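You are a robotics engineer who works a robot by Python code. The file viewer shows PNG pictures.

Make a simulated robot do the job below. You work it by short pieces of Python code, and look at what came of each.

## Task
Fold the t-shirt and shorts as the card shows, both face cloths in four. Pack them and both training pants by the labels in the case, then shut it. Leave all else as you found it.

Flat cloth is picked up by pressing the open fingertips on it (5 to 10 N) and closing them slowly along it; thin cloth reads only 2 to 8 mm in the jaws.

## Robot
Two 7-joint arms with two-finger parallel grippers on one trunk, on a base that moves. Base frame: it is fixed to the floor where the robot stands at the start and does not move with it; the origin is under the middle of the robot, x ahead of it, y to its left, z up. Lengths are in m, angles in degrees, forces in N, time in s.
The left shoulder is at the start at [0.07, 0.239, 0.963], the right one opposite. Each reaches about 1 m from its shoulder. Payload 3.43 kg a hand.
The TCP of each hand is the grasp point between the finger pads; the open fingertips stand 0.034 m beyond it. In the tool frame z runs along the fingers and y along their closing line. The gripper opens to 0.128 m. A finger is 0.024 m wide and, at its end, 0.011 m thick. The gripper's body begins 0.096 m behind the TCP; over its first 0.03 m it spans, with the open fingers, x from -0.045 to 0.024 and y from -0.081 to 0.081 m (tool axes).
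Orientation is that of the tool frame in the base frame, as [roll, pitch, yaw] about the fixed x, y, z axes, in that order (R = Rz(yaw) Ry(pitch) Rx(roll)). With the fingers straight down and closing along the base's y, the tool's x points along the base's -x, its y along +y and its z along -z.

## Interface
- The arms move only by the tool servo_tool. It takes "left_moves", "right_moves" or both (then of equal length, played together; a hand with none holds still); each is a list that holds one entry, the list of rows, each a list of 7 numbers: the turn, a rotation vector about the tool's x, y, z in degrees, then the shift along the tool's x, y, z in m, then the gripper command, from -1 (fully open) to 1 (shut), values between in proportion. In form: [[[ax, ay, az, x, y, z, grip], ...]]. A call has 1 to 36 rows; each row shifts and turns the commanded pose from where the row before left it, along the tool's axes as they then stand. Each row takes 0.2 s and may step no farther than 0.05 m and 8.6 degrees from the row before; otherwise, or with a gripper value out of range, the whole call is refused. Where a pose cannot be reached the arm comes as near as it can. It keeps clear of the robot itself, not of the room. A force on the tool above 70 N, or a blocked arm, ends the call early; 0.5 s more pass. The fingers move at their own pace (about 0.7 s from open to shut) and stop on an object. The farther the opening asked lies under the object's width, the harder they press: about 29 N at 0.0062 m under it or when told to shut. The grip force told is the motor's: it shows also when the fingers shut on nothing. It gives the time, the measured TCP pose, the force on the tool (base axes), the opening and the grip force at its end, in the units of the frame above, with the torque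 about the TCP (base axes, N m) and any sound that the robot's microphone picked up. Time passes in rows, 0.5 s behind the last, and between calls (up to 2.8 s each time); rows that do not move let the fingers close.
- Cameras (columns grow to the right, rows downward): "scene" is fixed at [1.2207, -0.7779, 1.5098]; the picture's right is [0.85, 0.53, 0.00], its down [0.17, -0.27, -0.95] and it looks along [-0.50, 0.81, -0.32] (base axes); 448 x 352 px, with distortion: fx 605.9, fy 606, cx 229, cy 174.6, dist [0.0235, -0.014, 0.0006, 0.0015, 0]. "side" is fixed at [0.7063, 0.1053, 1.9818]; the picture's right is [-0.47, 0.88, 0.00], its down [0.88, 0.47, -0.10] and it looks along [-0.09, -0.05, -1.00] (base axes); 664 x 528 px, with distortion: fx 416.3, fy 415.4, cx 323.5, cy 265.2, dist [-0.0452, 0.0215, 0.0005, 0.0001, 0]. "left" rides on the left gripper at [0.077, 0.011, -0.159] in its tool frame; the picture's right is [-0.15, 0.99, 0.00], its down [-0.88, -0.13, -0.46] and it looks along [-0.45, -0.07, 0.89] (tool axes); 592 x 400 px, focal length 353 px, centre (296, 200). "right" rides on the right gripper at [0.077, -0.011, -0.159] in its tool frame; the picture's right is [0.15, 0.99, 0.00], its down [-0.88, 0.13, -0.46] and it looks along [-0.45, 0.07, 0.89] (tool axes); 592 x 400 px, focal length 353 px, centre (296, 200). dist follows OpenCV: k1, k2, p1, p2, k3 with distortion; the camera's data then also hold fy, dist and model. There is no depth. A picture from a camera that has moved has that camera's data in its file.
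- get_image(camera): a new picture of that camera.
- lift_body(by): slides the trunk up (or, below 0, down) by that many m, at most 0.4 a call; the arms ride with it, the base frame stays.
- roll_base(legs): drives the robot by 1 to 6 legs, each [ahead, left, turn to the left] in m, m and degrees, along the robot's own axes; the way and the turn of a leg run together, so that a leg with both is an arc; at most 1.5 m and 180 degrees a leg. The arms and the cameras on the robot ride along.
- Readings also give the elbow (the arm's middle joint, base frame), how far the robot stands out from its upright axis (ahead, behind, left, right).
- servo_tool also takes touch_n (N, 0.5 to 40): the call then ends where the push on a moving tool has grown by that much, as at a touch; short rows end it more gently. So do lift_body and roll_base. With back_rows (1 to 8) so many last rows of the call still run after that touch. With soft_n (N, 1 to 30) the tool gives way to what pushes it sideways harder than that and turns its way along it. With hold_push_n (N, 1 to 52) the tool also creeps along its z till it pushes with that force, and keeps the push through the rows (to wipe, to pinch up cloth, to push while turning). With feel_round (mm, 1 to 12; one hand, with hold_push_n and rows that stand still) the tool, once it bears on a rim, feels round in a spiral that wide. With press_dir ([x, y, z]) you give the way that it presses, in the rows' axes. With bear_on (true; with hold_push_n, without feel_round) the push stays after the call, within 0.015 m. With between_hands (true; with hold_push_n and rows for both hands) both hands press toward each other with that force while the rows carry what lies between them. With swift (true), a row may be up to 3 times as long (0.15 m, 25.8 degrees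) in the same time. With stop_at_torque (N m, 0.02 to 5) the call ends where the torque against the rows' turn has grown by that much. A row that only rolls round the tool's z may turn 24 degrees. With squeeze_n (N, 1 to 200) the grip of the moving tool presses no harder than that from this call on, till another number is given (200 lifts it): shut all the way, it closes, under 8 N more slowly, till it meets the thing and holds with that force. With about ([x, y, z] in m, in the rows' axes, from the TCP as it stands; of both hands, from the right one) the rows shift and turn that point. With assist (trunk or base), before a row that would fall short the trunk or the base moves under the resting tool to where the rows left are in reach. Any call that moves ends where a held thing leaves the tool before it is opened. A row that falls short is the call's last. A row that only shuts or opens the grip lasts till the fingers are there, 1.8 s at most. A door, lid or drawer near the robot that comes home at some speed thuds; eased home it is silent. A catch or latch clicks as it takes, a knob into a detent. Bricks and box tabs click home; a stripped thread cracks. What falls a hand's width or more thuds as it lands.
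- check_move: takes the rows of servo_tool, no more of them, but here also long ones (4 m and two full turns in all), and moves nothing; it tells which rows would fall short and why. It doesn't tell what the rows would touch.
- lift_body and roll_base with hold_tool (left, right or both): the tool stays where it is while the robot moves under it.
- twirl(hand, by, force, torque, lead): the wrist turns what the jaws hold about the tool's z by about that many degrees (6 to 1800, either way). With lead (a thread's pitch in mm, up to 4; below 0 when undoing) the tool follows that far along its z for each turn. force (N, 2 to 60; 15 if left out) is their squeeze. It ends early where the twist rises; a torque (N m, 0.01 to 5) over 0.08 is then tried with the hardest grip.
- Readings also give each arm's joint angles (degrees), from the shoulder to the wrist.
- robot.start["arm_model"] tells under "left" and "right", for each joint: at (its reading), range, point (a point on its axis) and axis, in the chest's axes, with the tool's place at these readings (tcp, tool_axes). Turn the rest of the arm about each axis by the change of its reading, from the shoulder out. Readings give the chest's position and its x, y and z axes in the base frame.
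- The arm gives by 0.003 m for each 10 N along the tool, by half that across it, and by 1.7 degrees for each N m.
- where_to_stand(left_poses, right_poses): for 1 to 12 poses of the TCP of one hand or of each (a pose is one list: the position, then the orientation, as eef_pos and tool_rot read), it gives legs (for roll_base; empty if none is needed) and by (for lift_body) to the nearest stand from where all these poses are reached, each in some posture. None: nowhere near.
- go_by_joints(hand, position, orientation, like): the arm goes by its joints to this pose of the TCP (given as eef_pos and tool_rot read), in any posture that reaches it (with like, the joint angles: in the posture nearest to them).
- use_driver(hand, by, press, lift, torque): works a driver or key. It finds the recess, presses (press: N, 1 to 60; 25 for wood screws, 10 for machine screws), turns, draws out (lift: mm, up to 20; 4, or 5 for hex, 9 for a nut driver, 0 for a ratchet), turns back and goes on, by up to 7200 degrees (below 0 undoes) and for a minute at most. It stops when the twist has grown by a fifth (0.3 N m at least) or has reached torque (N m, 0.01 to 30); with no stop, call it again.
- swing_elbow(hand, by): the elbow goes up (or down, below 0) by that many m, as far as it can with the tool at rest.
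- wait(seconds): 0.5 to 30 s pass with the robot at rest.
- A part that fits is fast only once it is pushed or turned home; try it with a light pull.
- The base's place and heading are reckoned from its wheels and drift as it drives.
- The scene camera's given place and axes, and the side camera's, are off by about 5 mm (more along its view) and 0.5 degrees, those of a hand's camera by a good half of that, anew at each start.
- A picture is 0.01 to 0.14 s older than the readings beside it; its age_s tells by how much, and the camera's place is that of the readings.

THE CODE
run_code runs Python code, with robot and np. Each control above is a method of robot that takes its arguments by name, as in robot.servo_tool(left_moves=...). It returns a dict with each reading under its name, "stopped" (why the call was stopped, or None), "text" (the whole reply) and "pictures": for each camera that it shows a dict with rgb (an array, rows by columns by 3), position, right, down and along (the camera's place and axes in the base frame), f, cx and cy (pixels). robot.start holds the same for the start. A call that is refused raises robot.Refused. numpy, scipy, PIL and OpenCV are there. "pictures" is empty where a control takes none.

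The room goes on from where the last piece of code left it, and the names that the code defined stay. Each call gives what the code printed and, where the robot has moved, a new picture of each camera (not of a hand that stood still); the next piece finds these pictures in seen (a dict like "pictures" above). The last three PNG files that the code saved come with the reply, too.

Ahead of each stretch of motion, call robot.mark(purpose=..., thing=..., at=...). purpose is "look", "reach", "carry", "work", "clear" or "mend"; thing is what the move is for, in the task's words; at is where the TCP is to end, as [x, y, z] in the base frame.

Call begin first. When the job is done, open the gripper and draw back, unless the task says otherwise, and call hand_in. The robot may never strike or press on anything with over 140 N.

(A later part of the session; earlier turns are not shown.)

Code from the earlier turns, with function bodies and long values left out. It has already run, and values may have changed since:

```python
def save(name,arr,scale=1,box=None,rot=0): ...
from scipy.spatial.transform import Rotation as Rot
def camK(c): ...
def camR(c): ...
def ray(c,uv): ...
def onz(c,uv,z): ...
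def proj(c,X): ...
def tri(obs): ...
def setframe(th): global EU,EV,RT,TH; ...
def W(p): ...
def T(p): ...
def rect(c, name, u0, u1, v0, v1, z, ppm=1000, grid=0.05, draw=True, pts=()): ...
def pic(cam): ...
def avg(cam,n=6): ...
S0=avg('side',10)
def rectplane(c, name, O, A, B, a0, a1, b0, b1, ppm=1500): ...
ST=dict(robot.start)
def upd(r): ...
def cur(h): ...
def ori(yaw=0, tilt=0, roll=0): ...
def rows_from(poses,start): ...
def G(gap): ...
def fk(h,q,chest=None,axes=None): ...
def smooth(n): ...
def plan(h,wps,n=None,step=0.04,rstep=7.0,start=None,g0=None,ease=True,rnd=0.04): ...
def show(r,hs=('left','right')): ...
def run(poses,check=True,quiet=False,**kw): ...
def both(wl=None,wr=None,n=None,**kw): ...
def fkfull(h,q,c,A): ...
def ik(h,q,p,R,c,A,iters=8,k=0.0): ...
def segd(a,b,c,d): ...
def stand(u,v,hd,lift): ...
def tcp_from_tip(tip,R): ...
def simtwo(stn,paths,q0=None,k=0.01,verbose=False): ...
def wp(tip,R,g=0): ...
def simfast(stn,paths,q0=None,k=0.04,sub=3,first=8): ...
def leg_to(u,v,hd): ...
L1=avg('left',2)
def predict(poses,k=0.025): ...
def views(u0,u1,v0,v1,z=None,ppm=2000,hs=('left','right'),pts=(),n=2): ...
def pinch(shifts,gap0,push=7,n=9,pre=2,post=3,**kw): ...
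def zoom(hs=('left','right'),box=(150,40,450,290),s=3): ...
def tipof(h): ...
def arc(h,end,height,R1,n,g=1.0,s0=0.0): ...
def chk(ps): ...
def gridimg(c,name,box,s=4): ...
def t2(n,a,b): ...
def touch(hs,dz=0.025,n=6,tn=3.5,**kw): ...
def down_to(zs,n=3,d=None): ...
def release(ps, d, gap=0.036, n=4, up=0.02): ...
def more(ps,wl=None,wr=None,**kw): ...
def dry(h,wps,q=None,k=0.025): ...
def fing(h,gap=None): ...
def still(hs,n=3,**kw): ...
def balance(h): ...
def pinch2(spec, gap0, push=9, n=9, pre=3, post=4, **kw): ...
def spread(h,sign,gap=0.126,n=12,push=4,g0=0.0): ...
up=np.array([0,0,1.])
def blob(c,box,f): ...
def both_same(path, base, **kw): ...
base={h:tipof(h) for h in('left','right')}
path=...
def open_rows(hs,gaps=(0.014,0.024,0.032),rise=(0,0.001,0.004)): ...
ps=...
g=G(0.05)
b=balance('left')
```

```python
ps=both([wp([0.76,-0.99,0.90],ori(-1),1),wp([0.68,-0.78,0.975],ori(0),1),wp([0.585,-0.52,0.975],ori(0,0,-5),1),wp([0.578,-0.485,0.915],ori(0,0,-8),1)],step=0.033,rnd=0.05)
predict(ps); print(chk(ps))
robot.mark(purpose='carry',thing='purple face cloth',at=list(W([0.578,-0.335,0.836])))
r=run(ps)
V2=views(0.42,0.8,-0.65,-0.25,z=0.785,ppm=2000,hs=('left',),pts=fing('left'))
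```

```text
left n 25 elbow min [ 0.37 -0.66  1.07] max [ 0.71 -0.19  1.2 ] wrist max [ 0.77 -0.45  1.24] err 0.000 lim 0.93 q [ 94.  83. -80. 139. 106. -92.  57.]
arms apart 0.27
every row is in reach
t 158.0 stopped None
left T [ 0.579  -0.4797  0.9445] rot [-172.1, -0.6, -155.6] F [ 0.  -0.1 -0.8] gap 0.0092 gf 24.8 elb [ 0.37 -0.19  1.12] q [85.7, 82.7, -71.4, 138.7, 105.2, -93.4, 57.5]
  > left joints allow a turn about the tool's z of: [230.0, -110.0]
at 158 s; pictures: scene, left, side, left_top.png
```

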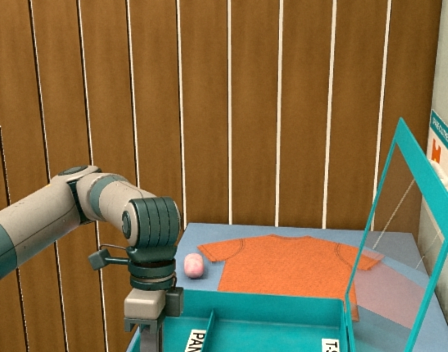

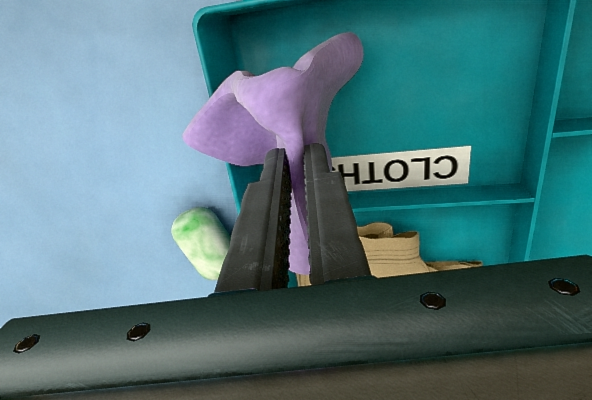

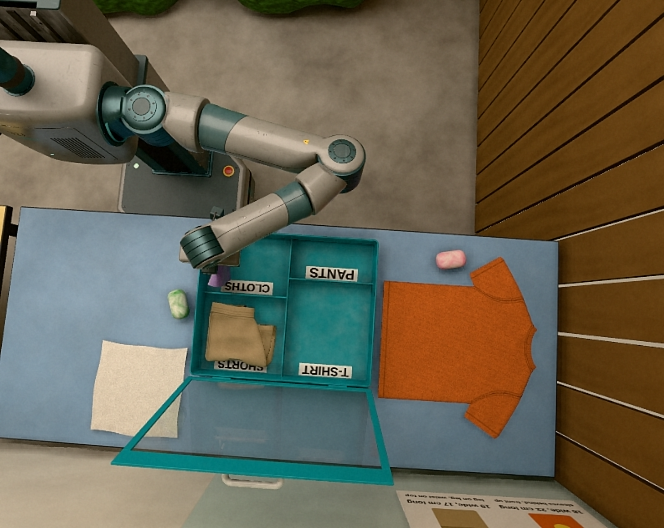

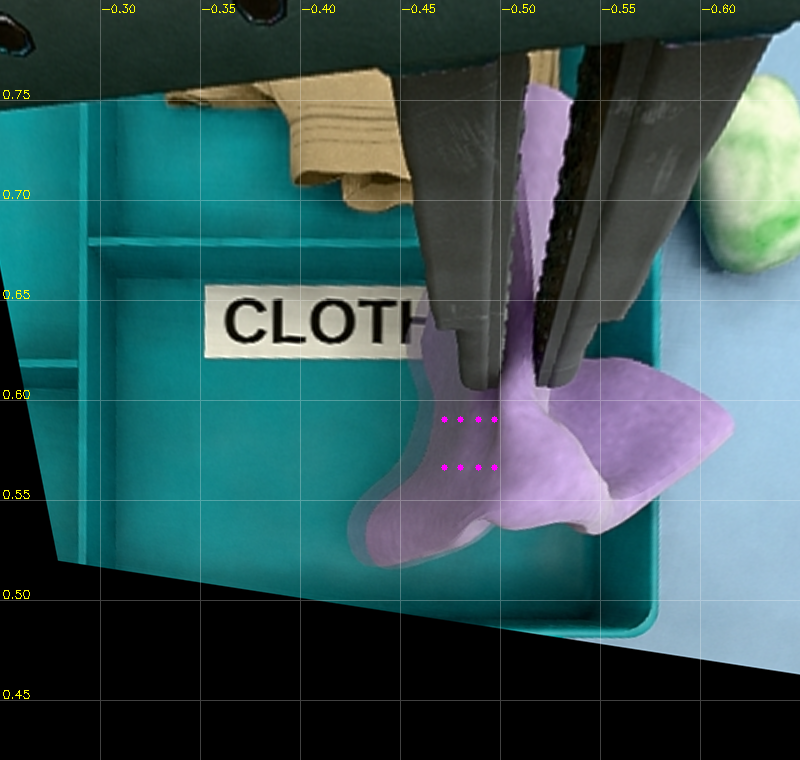

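```python
LV=avg('left',2); SV=avg('side',4)
gridimg(LV,'l.png',(160,0,400,220),4); gridimg(SV,'s.png',(170,230,270,310),9)
print(T(LV['position']),tipof('left'))
for uv in[(352,38),(184,138),(238,72),(290,68)]:
    print(uv,[np.round(T(onz(LV,uv,z)),3).tolist() for z in(0.80,0.83,0.86,0.9)])
```

```text
[ 0.5041 -0.4466  1.1004] [ 0.5786 -0.4844  0.9108]
(352, 38) [[0.52, -0.447, 0.8], [0.519, -0.447, 0.83], [0.517, -0.447, 0.86], [0.515, -0.447, 0.9]]
(184, 138) [[0.583, -0.607, 0.8], [0.575, -0.591, 0.83], [0.567, -0.575, 0.86], [0.557, -0.554, 0.9]]
(238, 72) [[0.533, -0.543, 0.8], [0.53, -0.533, 0.83], [0.527, -0.523, 0.86], [0.523, -0.511, 0.9]]
(290, 68) [[0.535, -0.499, 0.8], [0.532, -0.493, 0.83], [0.529, -0.488, 0.86], [0.525, -0.481, 0.9]]
at 160 s; pictures: l.png, s.png
```

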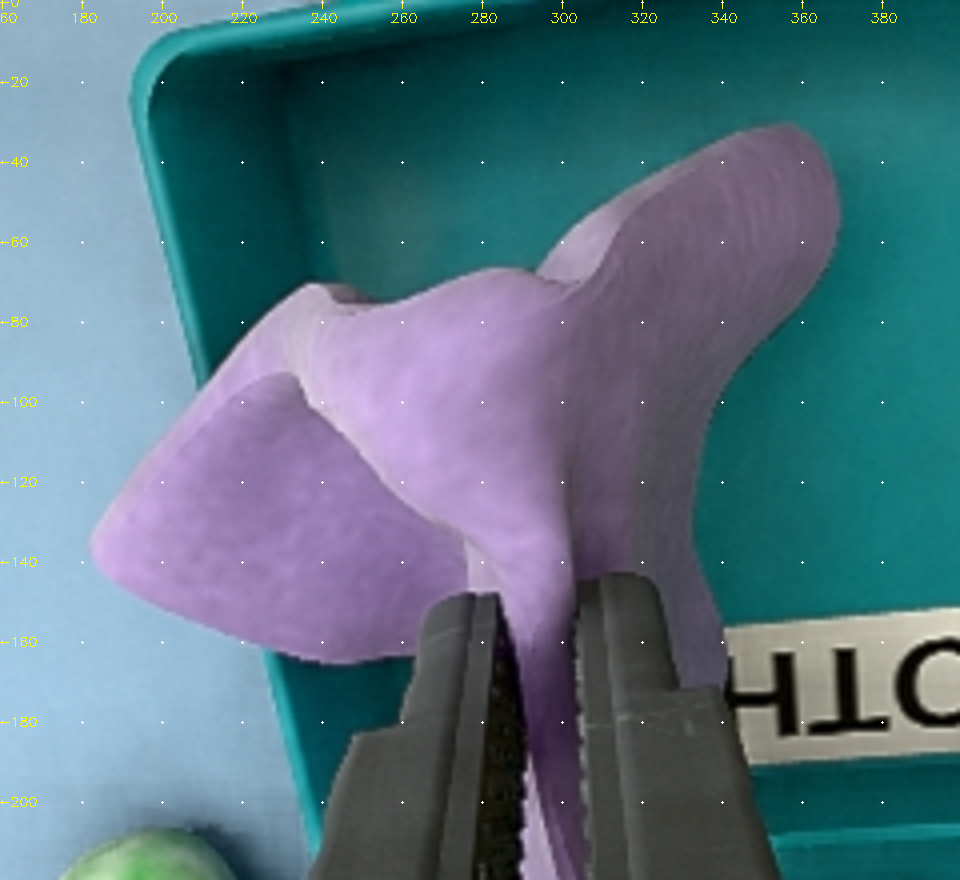

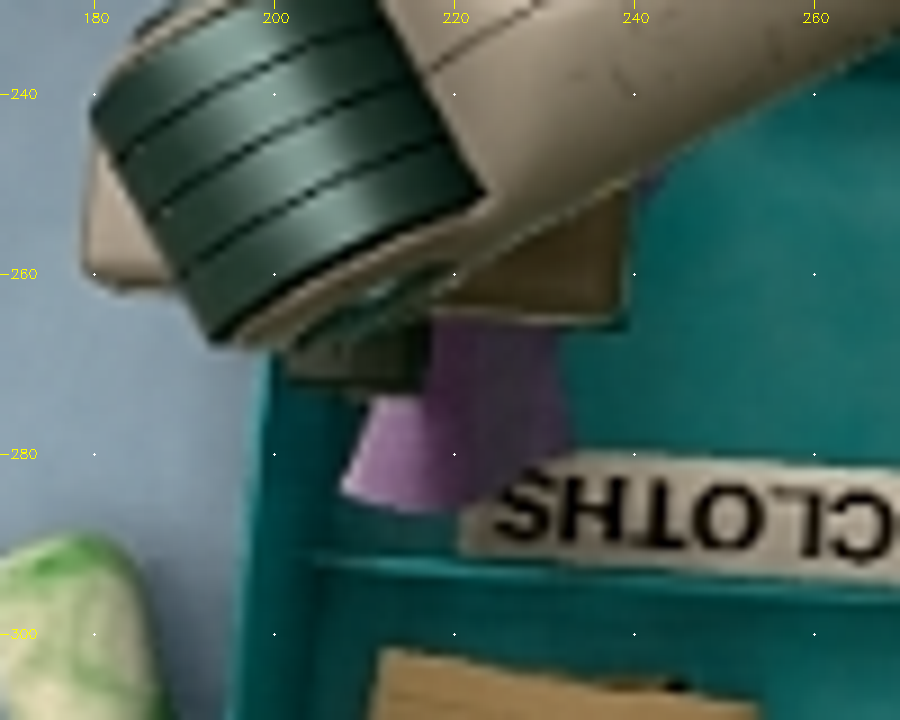

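```python
ps=both([wp([0.58,-0.48,0.884],ori(0,0,-22),1),wp([0.58,-0.405,0.868],ori(0,0,-26),1),wp([0.58,-0.341,0.806],ori(0,0,-20),1)],step=0.016,rstep=4,rnd=0.02)
predict(ps); print(chk(ps))
robot.mark(purpose='carry',thing='purple face cloth',at=list(ps['left'][-1][0]))
r=run(ps)
V2=views(0.42,0.8,-0.65,-0.25,z=0.795,ppm=2000,hs=('left',),pts=fing('left'))
```

```text
left n 16 elbow min [ 0.26 -0.19  1.11] max [ 0.36 -0.18  1.13] wrist max [ 0.58 -0.25  1.17] err 0.000 lim 0.91 q [ 65.  99. -77. 116. 108. -72.  12.]
arms apart 0.48
every row is in reach
t 164.0 stopped None
left T [ 0.5794 -0.3301  0.838 ] rot [-159.6, 0.4, -155.5] F [ 0.1 -1.5  0. ] gap 0.0089 gf 23.5 elb [ 0.25 -0.18  1.13] q [70.6, 99.4, -82.2, 116.2, 108.0, -72.7, 12.2]
  > left joints allow a turn about the tool's z of: [180.0, -160.0]
at 164 s; pictures: scene, left, side, left_top.png
```

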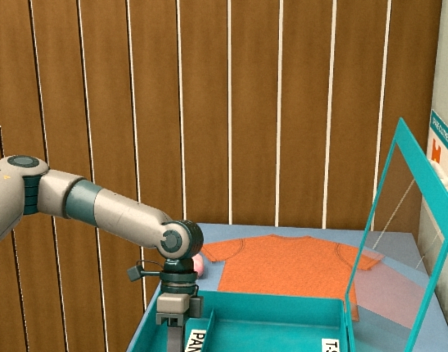

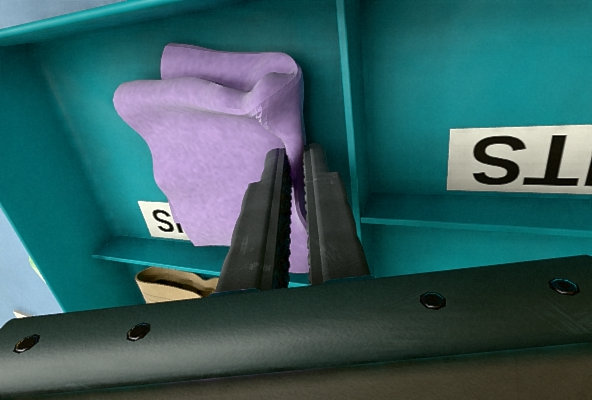

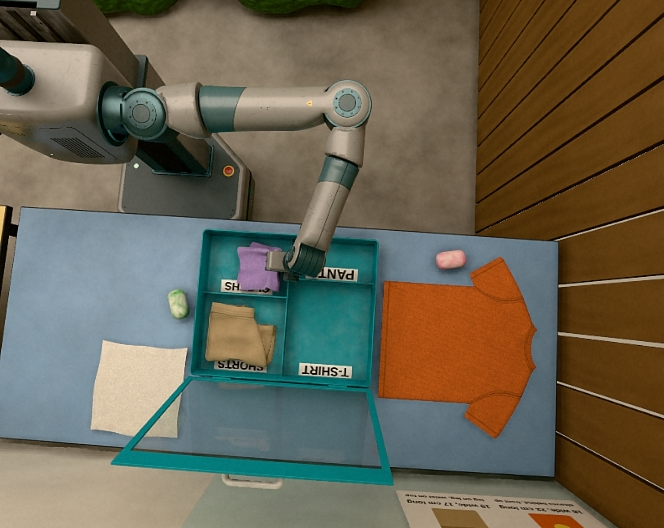

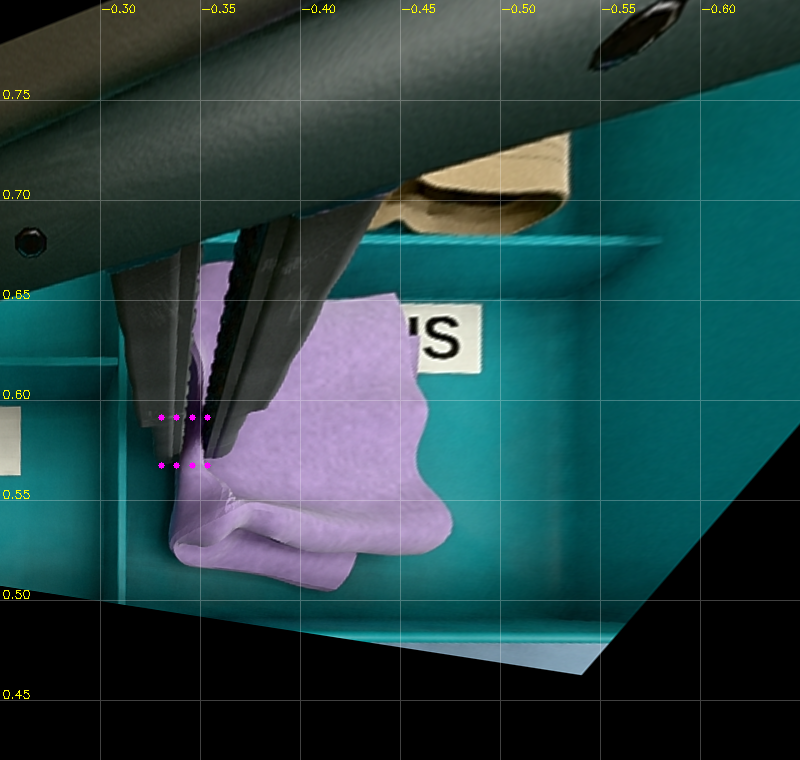

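```python
p,R=cur('left'); y=R.as_matrix()[:,1]
ps={'left':[(p-y*0.003,R,G(0.018)),(p-y*0.007,R,G(0.027)),(p-y*0.009+up*0.003,R,G(0.033))]}
ps=more(ps,[wp([0.58,-0.338,0.85],ori(0,0,-18),G(0.035)),wp([0.60,-0.40,0.92],ori(-15,0,-5),G(0.045)),wp([0.64,-0.47,0.95],ori(-35,0,0),G(0.045))],step=0.03,rnd=0.03)
robot.mark(purpose='clear',thing='purple face cloth',at=list(ps['left'][-1][0]))
r=run(ps)
V2=views(0.42,0.8,-0.65,-0.25,z=0.80,ppm=2000,hs=('left',))
rect(avg('side',6),'top.png',0.42,0.8,-0.65,-0.25,0.80,ppm=2000);
```

```text
t 167.3 stopped None
left T [ 0.6408 -0.47    0.9831] rot [179.7, -0.2, 169.6] F [ 0.1  1.2 -0.9] gap 0.044 gf 0.1 elb [ 0.45 -0.21  1.12] q [88.2, 71.9, -67.6, 129.5, 102.8, -106.4, 24.5]
  > left joints allow a turn about the tool's z of: [190.0, -150.0]
at 167 s; pictures: scene, left, side, left_top.png, top.png
```

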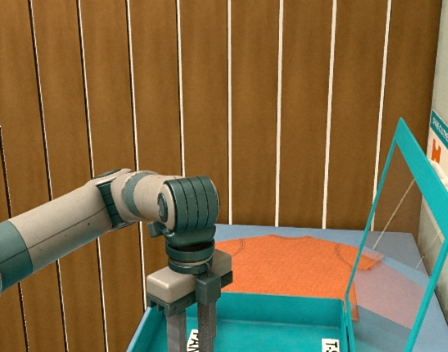

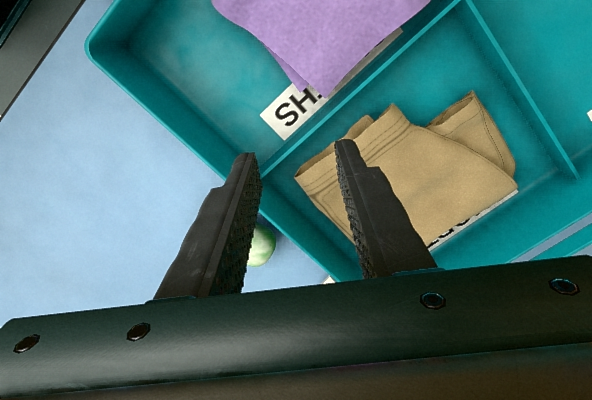

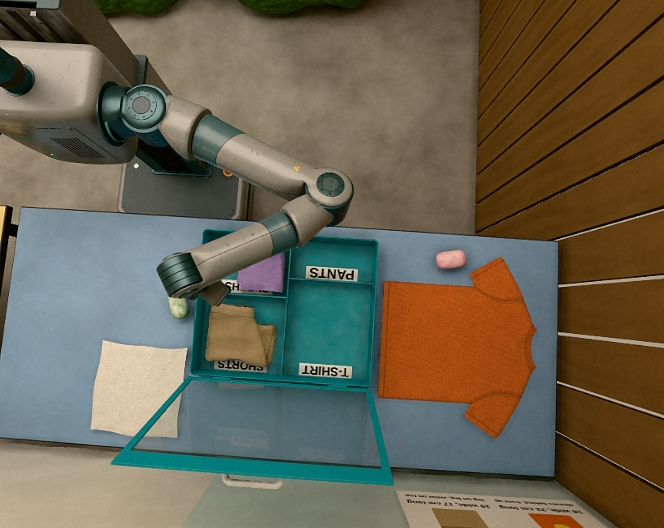

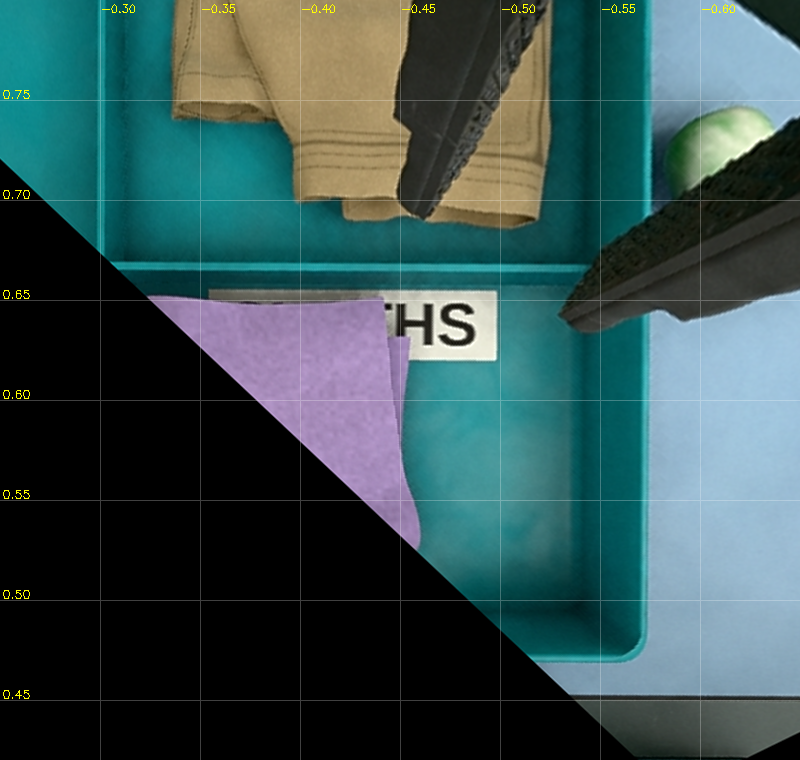

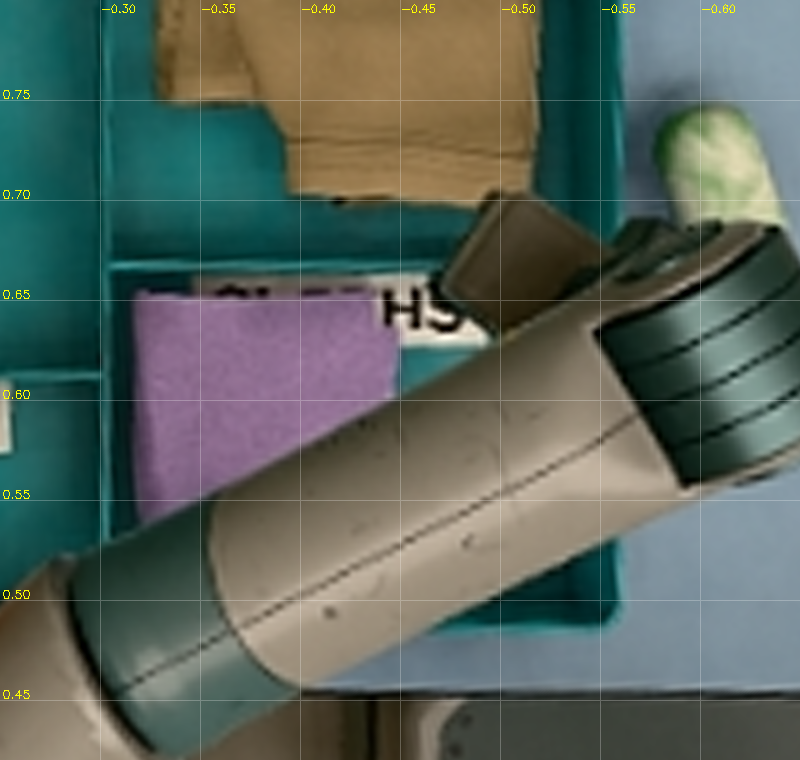

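```python
def boxpts(x,y,z,n=(3,5,3)):
    return np.array(np.meshgrid(np.linspace(*x,n[0]),np.linspace(*y,n[1]),np.linspace(*z,n[2]))).reshape(3,-1).T
def gripper_pts(h,gap):
    sy=0.011 if h=='left' else -0.011
    P_=[boxpts((-0.024,0.024),(-0.081,0.081),(-0.128,-0.096),(2,9,2)),boxpts((-0.045,-0.024),(-0.02,0.02),(-0.15,-0.096),(2,3,3)),
        boxpts((-0.03,0.03),(-0.07,0.07),(-0.16,-0.128),(2,7,2)),boxpts((0.06,0.112),(sy-0.022,sy+0.022),(-0.20,-0.15))]
    for s in(-1,1):
        for z,t in((0.034,0.009),(0.012,0.015),(-0.02,0.018),(-0.06,0.02)):
            P_.append(np.array([[x,s*(gap/2+k),z] for x in(-0.012,0.012) for k in(0,t)]))
    return np.vstack(P_)
LID=dict(a=np.array([0.890,0.85]),b=np.array([0.973,1.252]),v=(-0.55,-0.055),on=True)
def d_lid(X):
    a,b=LID['a'],LID['b']; q=X[:,[0,2]]; t=np.clip((q-a)@(b-a)/((b-a)@(b-a)),0,1); d=np.linalg.norm(q-(a+t[:,None]*(b-a)),axis=1)
    dv=np.maximum(0,np.maximum(LID['v'][0]-X[:,1],X[:,1]-LID['v'][1])); return np.hypot(d,dv)-0.004
def d_box(X,lo,hi): return np.linalg.norm(np.maximum(0,np.maximum(np.array(lo)-X,X-np.array(hi))),axis=1)
CASE=[([0.488,-0.549,0.7],[0.496,-0.055,0.845]),([0.881,-0.549,0.7],[0.892,-0.055,0.845]),([0.488,-0.549,0.7],[0.89,-0.541,0.845]),([0.488,-0.063,0.7],[0.89,-0.055,0.845]),
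      ([0.49,-0.305,0.7],[0.89,-0.297,0.825]),([0.661,-0.545,0.7],[0.669,-0.3,0.825]),([0.606,-0.3,0.7],[0.614,-0.06,0.825])]
WALLV=0.485; WALLU=1.125
def clear(poses,k=0.025,chest=None,q0=None,verbose=True):
    c,A=(np.array(ST['chest position']),np.array(ST['chest axes']).T) if chest is None else chest
    res={};qs={}
    for h,v in poses.items():
        q=np.array(ST[h+'_joint angles']) if q0 is None else q0[h]; m={}
        for i,(p,R,g) in enumerate(v):
            q,e,er,pts=ik(h,q,p,R,c,A,k=k)
            Gp=(R.apply(gripper_pts(h,(1-g)*0.064))+p)@RT
            s=np.linspace(0,1,8)[:,None]; z=R.as_matrix()[:,2]
            segs={'wrist':((p-0.17*z+s*(pts[5]-p+0.17*z))@RT,0.05),'fore':((pts[3]+s*(pts[5]-pts[3]))@RT,0.05),'elbow':(pts[3][None]@RT,0.065),'upper':((pts[1]+s*(pts[3]-pts[1]))@RT,0.055),'hand':(Gp,0)}
            for nm,(X,rad) in segs.items():
                ds={'lid':d_lid(X).min(),'wallL':(WALLV-X[:,1]).min(),'wallB':(WALLU-X[:,0]).min(),'case':min(d_box(X,*b).min() for b in CASE)}
                for o,d in ds.items():
                    if d-rad<m.get(o,(9,))[0]: m[o]=(round(float(d-rad),3),nm,i)
            if e+er/200>m.get('err',(0,))[0]: m['err']=(round(e+er/200,4),i)
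        res[h]=m; qs[h]=q
        if verbose: print(h,{o:x for o,x in m.items() if (o=='err' and x[0]>0.001) or (o!='err' and x[0]<0.1)},np.round(q).astype(int),'elb',np.round(T(pts[3]),2))
    return res,qs
g=G(0.045); Rc=ori(-91,-18)
ps=both([wp([0.80,-0.62,0.93],ori(-75,-8),g),wp([0.93,-0.655,0.86],Rc,g),wp([0.955,-0.624,0.825],Rc,g),wp([0.955,-0.622,0.794],Rc,g)],
        [wp([0.93,-1.05,0.94],ori(-90,-8),g),wp([0.95,-0.87,0.87],Rc,g),wp([0.951,-0.812,0.825],Rc,g),wp([0.951,-0.81,0.794],Rc,g)],step=0.033,rnd=0.04)
clear(ps); predict(ps); print(chk(ps))
```

```text
left {'lid': (0.026, 'hand', 15), 'wallB': (0.089, 'hand', 15), 'case': (0.069, 'hand', 16)} [ 87  21 -95  67  77 -96 -45] elb [ 0.7  -0.49  1.09]
right {'wallB': (0.093, 'hand', 14)} [ 85  10 -91  61 -82  72 -41] elb [ 0.71 -1.13  1.07]
left n 17 elbow min [ 0.47 -0.49  1.09] max [ 0.7  -0.22  1.14] wrist max [ 0.95 -0.48  1.22] err 0.000 lim 0.94 q [ 87.  21. -95.  67.  77. -96. -45.]
right n 17 elbow min [ 0.61 -1.37  1.07] max [ 0.71 -1.13  1.16] wrist max [ 0.95 -0.89  1.22] err 0.000 lim 0.86 q [ 85.  10. -91.  61. -82.  72. -41.]
arms apart 0.18
every row is in reach
at 167 s; pictures: scene, side
```

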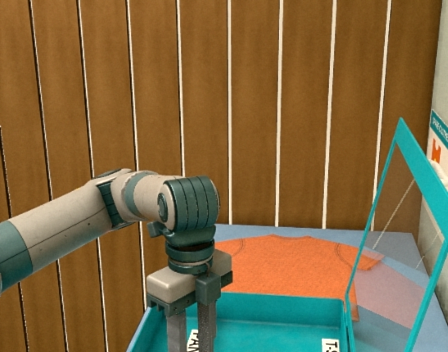

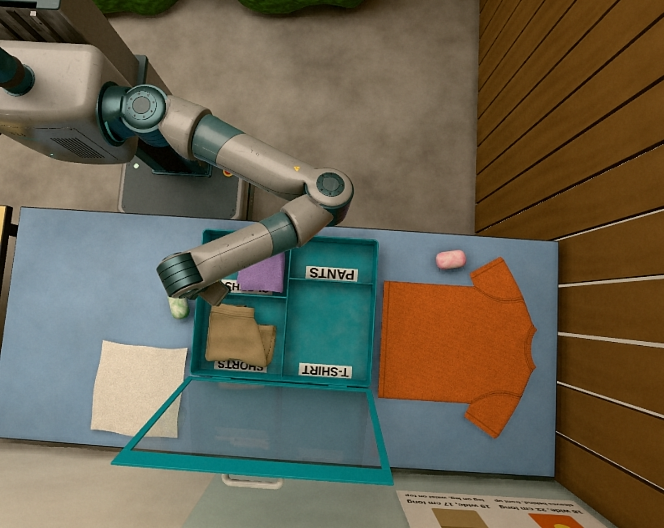

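```python
print('lid right top',T(tri([(S0,(111.5,463)),(L1,(122.5,131))])[0]), T(onz(S0,(111.5,463),1.252)))
g=G(0.045); Rc=ori(-91,-21)
ps=both([wp([0.80,-0.63,0.93],ori(-75,-8),g),wp([0.93,-0.66,0.86],Rc,g),wp([0.955,-0.624,0.825],Rc,g),wp([0.955,-0.621,0.7935],Rc,g)],
        [wp([0.93,-1.05,0.94],ori(-90,-8),g),wp([0.95,-0.87,0.87],Rc,g),wp([0.951,-0.812,0.825],Rc,g),wp([0.951,-0.809,0.7935],Rc,g)],step=0.033,rnd=0.04)
res,_=clear(ps)
assert res['left']['lid'][0]>0.03
robot.mark(purpose='reach',thing='cream face cloth',at=list(ps['left'][-1][0]))
r=run(ps)
zoom(box=(0,0,592,290),s=1.6)
```

```text
lid right top [ 0.9795 -0.5491  1.2462] [ 0.9774 -0.5418  1.252 ]
left {'lid': (0.035, 'hand', 15), 'wallB': (0.089, 'hand', 15), 'case': (0.068, 'hand', 16)} [ 88  19 -97  66  76 -97 -44] elb [ 0.7  -0.5   1.09]
right {'wallB': (0.093, 'hand', 15)} [ 84  12 -89  62 -81  71 -42] elb [ 0.71 -1.14  1.07]
t 172.0 stopped None
left T [ 0.9547 -0.6328  0.8252] rot [-179.8, -20.9, 113.4] F [-0.3  0.3  0.5] gap 0.044 gf 0.0 elb [ 0.7  -0.5   1.11] q [90.9, 19.1, -103.4, 66.4, 81.7, -93.6, -43.3]
right T [ 0.9507 -0.8222  0.8246] rot [-179.9, -21.0, 113.3] F [ 0.4 -0.2 -0.5] gap 0.0448 gf 0.1 elb [ 0.71 -1.15  1.05] q [81.8, 11.9, -84.8, 62.5, -85.2, 73.1, -40.8]
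  > left joints allow a turn about the tool's z of: [120.0, -220.0]
  > right joints allow a turn about the tool's z of: [210.0, -130.0]
at 172 s; pictures: scene, right, left, side, zoom.png
```

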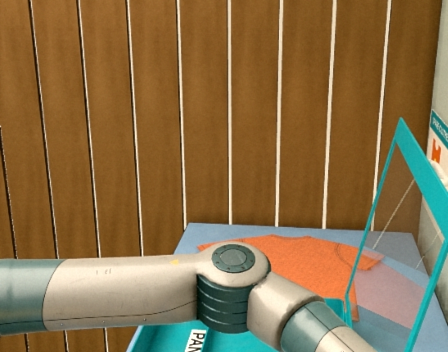

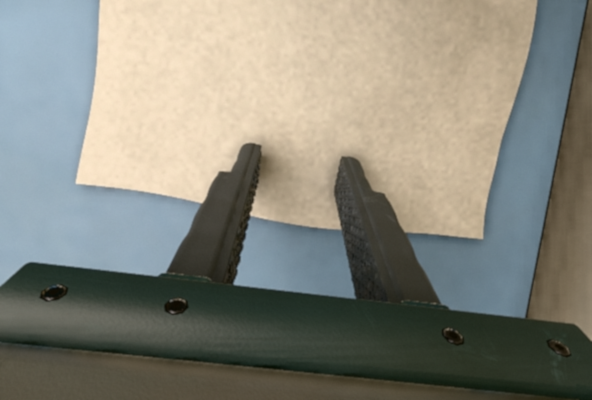

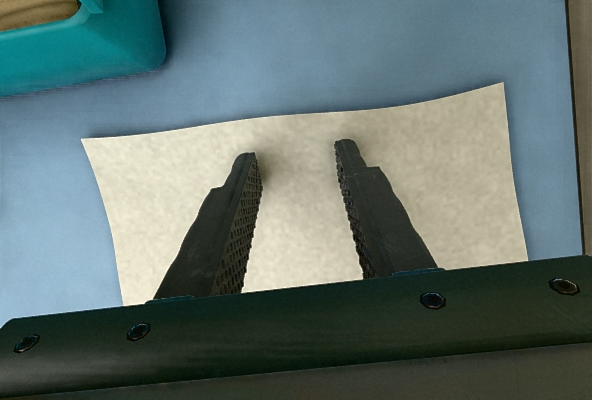

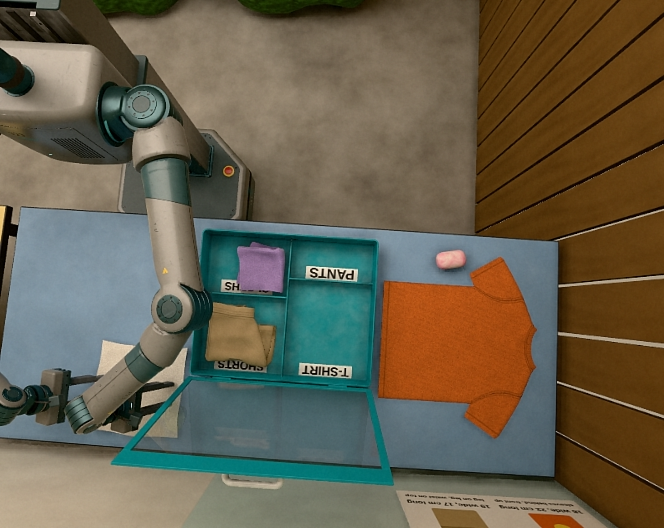

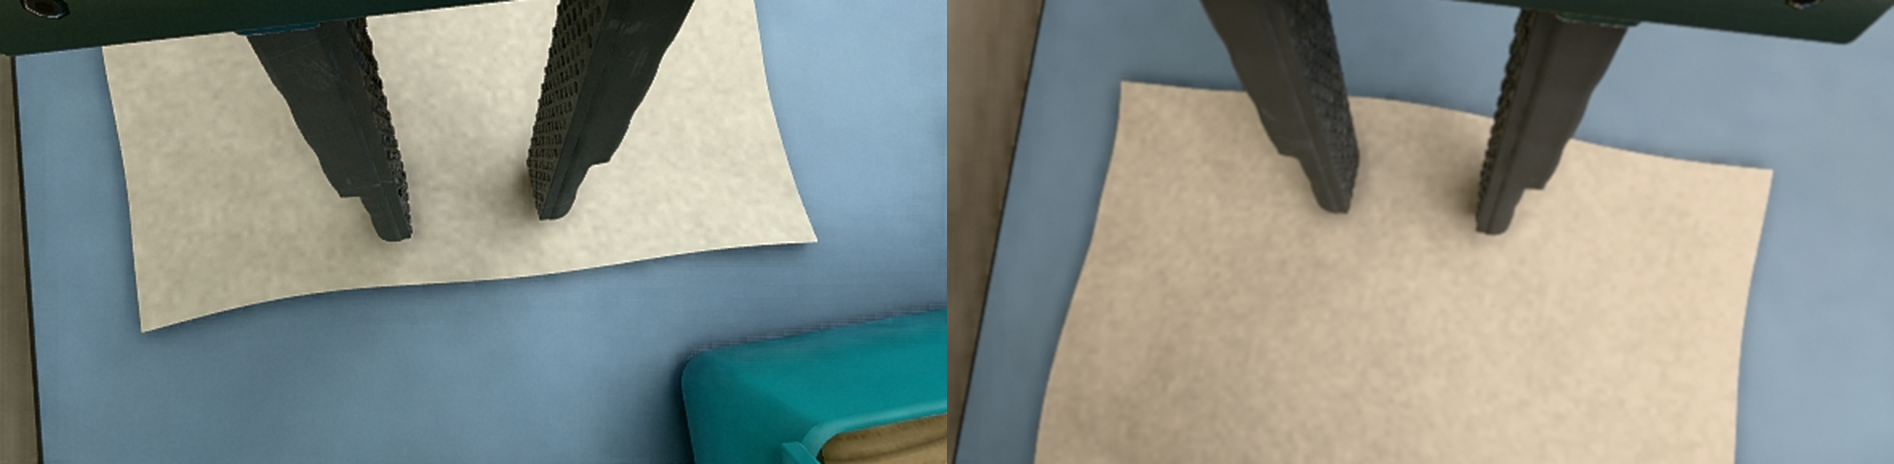

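```python
robot.mark(purpose='work',thing='cream face cloth',at=list(cur('left')[0]-np.array([0,0,0.006])))
still(['left','right'],5,hold_push_n=7); bl=balance('left'); br=balance('right')
r=pinch2({'left':([0,0,0],0.5*np.clip(bl,-1,1),0.5*np.clip(bl,-1,1)),'right':([0,0,0],0.5*np.clip(br,-1,1),0.5*np.clip(br,-1,1))},0.045,push=8,n=8,pre=1,post=5)
zoom(box=(0,0,592,290),s=1.6)
```

```text
left F tool [ 2.7  0.1 -7.8] load centre y -0.0103 of +-0.0260, x -0.0370 tool y in table [ 1.    -0.019  0.   ] z 0.819
right F tool [ 1.7  0.4 -7.7] load centre y -0.0067 of +-0.0264, x -0.0233 tool y in table [ 1.    -0.022  0.002] z 0.8191
t 182.8 stopped None
left T [ 0.9551 -0.6293  0.8189] rot [-179.8, -20.7, 113.4] F [-0.  -0.5  8.9] gap 0.0063 gf 6.9 elb [ 0.7  -0.5   1.11] q [90.1, 19.3, -103.1, 65.9, 81.1, -93.1, -43.9]
right T [ 0.9507 -0.8183  0.819 ] rot [-179.9, -21.3, 113.6] F [-0.1  0.5  8.2] gap 0.0067 gf 6.6 elb [ 0.71 -1.14  1.05] q [81.3, 11.2, -84.8, 61.4, -85.3, 72.7, -41.6]
  > left joints allow a turn about the tool's z of: [120.0, -220.0]
  > right joints allow a turn about the tool's z of: [210.0, -130.0]
at 183 s; pictures: scene, right, left, side, zoom.png
```

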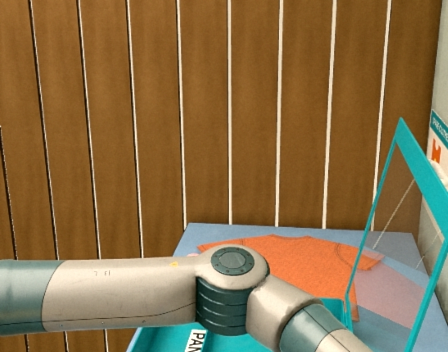

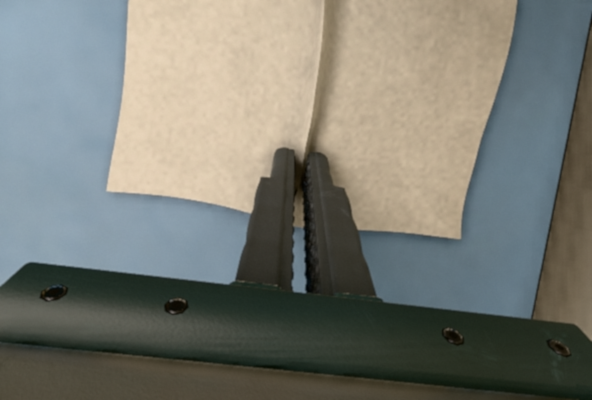

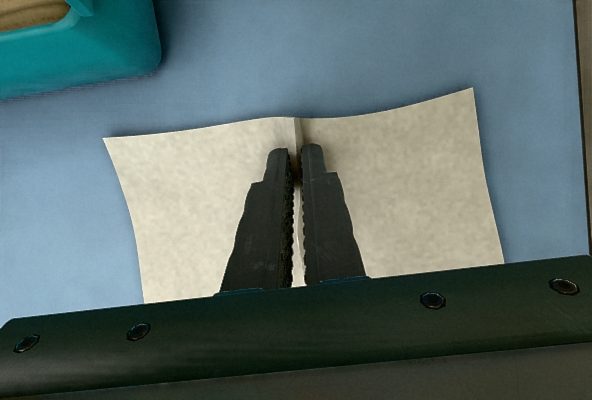

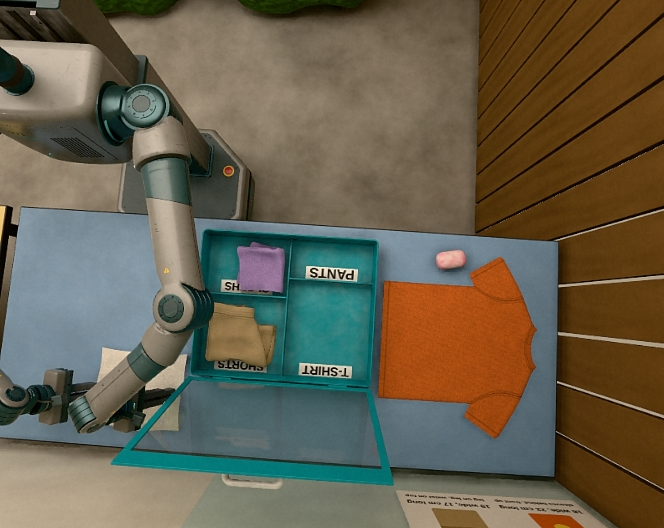

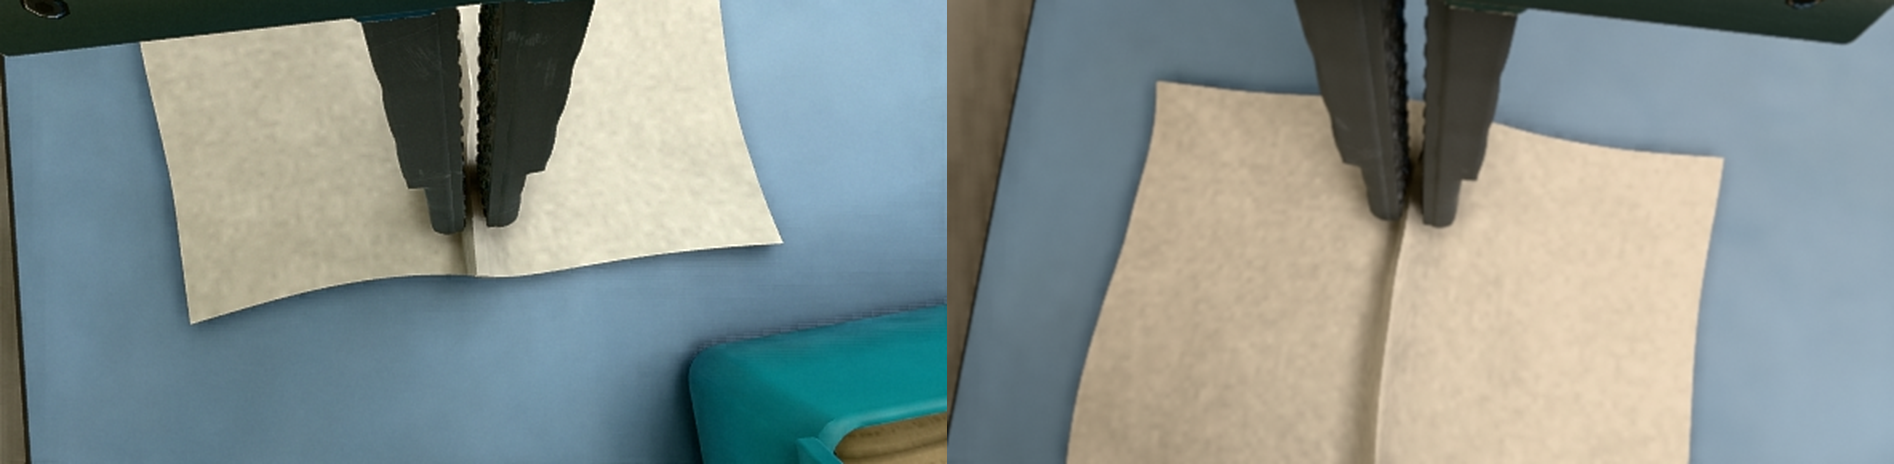

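```python
def aboutv(R,a): return Rot.from_rotvec(-EV*np.radians(a))*R   # a>0: fingers point more to +u
def aboutu(R,a): return Rot.from_rotvec(EU*np.radians(a))*R    # a>0: fingers point more to +v
base={h:tipof(h) for h in('left','right')}
path=[(0,-0.02,0.875,Rc,1),(0,-0.06,0.91,Rc,1),(-0.01,-0.115,0.908,aboutv(Rc,1),1),(-0.06,-0.12,0.896,aboutv(Rc,5),1),(-0.12,-0.12,0.87,aboutv(Rc,12),1),(-0.235,-0.12,0.799,aboutv(Rc,25),1)]
ps=both_same(path,base,step=0.022,rnd=0.025)
clear(ps); predict(ps)
robot.mark(purpose='work',thing='cream face cloth',at=list(ps['left'][-1][0]))
r=run(ps)
zoom(box=(0,0,592,290),s=1.6)
```

```text
left {'lid': (0.033, 'hand', 0), 'wallB': (0.089, 'hand', 2), 'case': (0.08, 'hand', 0)} [  95   15 -110  127   68 -102   27] elb [ 0.71 -0.53  1.14]
right {'wallB': (0.093, 'hand', 0)} [  76   44  -91  139 -132   72    6] elb [ 0.61 -1.36  1.03]
left n 25 elbow min [ 0.7  -0.57  1.11] max [ 0.71 -0.5   1.16] wrist max [ 0.95 -0.72  1.16] err 0.000 lim 0.91 q [  95.   15. -110.  127.   68. -102.   27.]
right n 25 elbow min [ 0.61 -1.36  1.03] max [ 0.71 -1.14  1.12] wrist max [ 0.95 -0.91  1.16] err 0.000 lim 0.93 q [  76.   44.  -91.  139. -132.   72.    6.]
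arms apart 0.18
t 189.1 stopped None
left T [ 0.7069 -0.7503  0.8241] rot [153.6, -19.7, 122.8] F [ 0.2 -1.  -0.3] gap 0.0056 gf 3.7 elb [ 0.71 -0.54  1.15] q [97.5, 13.4, -114.0, 127.2, 69.6, -98.0, 29.1]
right T [ 0.7017 -0.9374  0.8226] rot [153.6, -19.1, 122.6] F [ 1.1  2.5 -0.5] gap 0.0056 gf 3.9 elb [ 0.61 -1.36  1.02] q [74.4, 43.4, -90.0, 139.0, -132.3, 73.1, 5.5]
  > left joints allow a turn about the tool's z of: [210.0, -150.0]
  > right joints allow a turn about the tool's z of: [210.0, -220.0]
at 189 s; pictures: scene, right, left, side, zoom.png
```

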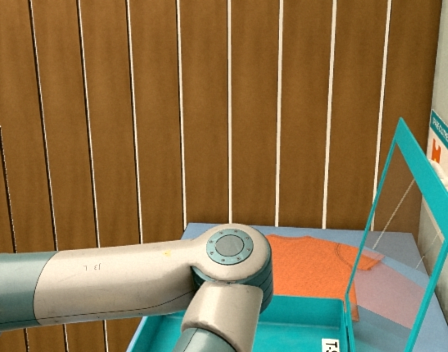

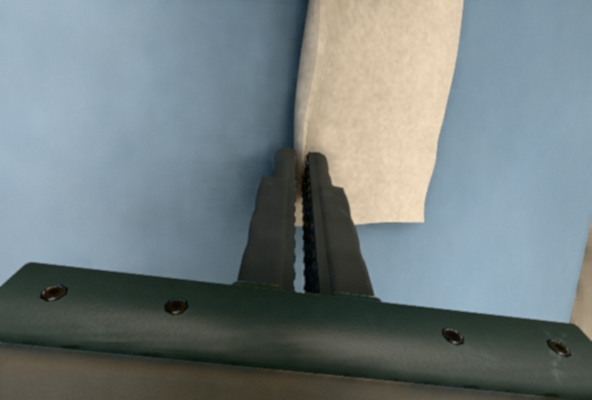

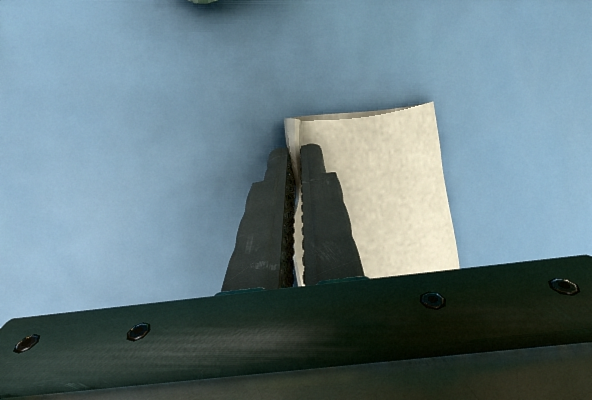

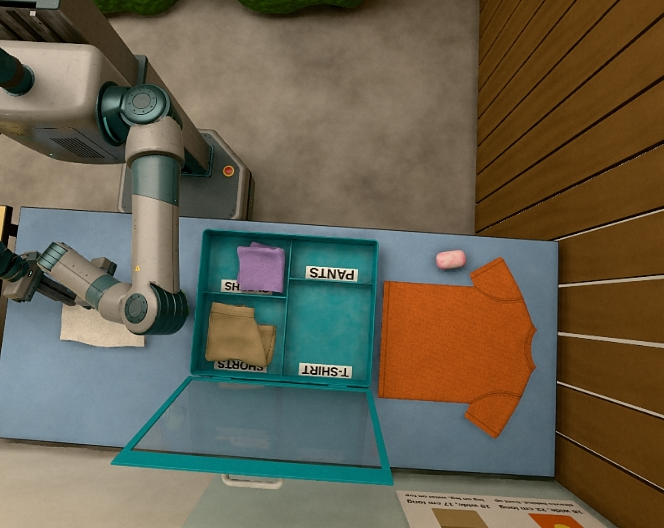

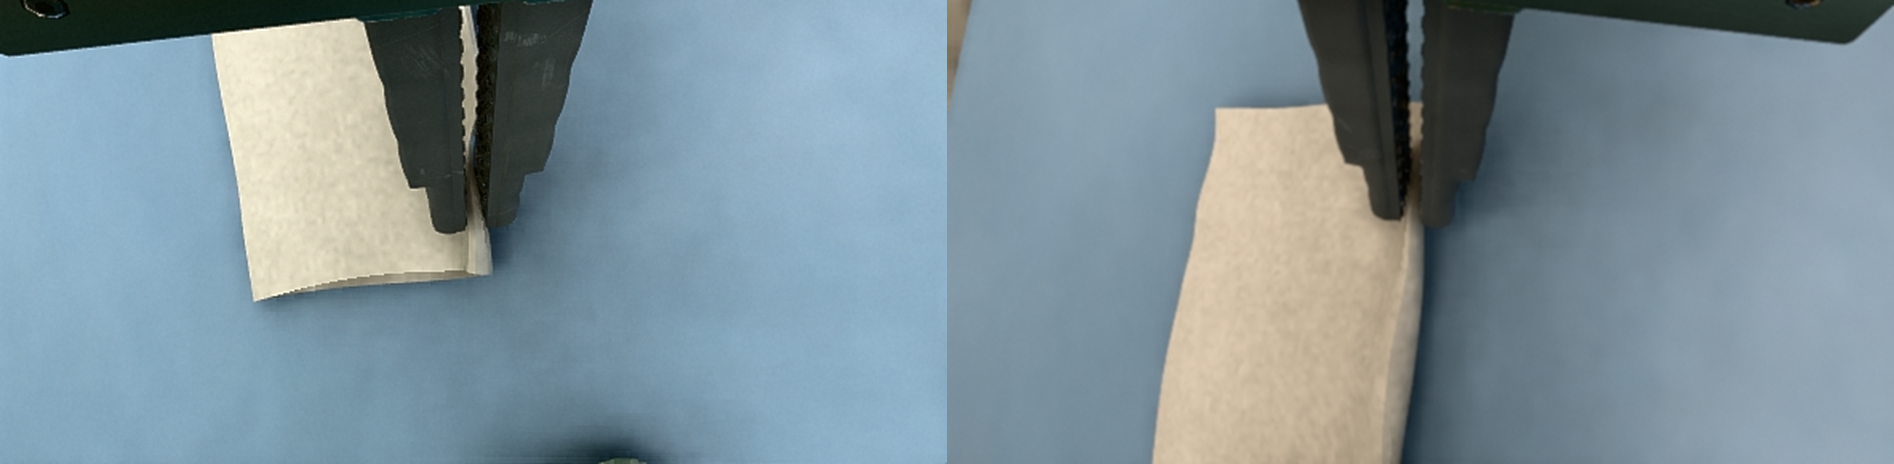

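```python
ps=open_rows(('left','right'))
ps=more(ps,[wp([0.715,-0.745,0.845],aboutv(Rc,20),G(0.034)),wp([0.735,-0.78,0.87],ori(-45,-5,5),G(0.05)),wp([0.755,-0.836,0.845],ori(-1),G(0.05))],
           [wp([0.715,-0.935,0.845],aboutv(Rc,20),G(0.034)),wp([0.73,-1.05,0.93],ori(-60,-5,5),G(0.06)),wp([0.73,-1.10,0.95],ori(-10),G(0.068))],step=0.03,rstep=7,rnd=0.03)
predict(ps)
robot.mark(purpose='reach',thing='cream face cloth',at=list(ps['left'][-1][0]))
r=run(ps)
V2=views(0.6,0.95,-1.05,-0.65,z=0.787,ppm=2000,hs=('left',),pts=fing('left'))
```

```text
left n 20 elbow min [ 0.69 -0.54  1.15] max [ 0.71 -0.48  1.2 ] wrist max [ 0.75 -0.82  1.14] err 0.000 lim 0.85 q [ 96.  19. -98. 105.  94. -83.  85.]
right n 20 elbow min [ 0.58 -1.4   1.02] max [ 0.61 -1.36  1.17] wrist max [ 0.73 -1.02  1.22] err 0.000 lim 0.93 q [ 101.   50.  -86.  118.  -78.   98. -102.]
arms apart 0.17
t 194.1 stopped None
left T [ 0.7549 -0.8357  0.8792] rot [-179.8, -0.1, -156.5] F [-0.1  0.4  0.1] gap 0.0496 gf 0.0 elb [ 0.7  -0.5   1.15] q [95.4, 18.8, -96.5, 105.7, 93.7, -83.9, 85.6]
right T [ 0.7307 -1.0998  0.9842] rot [179.9, 0.1, -165.3] F [-0.2  0.6 -0.6] gap 0.0677 gf 0.1 elb [ 0.58 -1.4   1.16] q [98.6, 50.3, -83.2, 118.1, -79.0, 99.0, -101.3]
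  > left joints allow a turn about the tool's z of: [250.0, -110.0]
  > right joints allow a turn about the tool's z of: [280.0, -70.0]
at 194 s; pictures: scene, right, left, side, left_top.png
```

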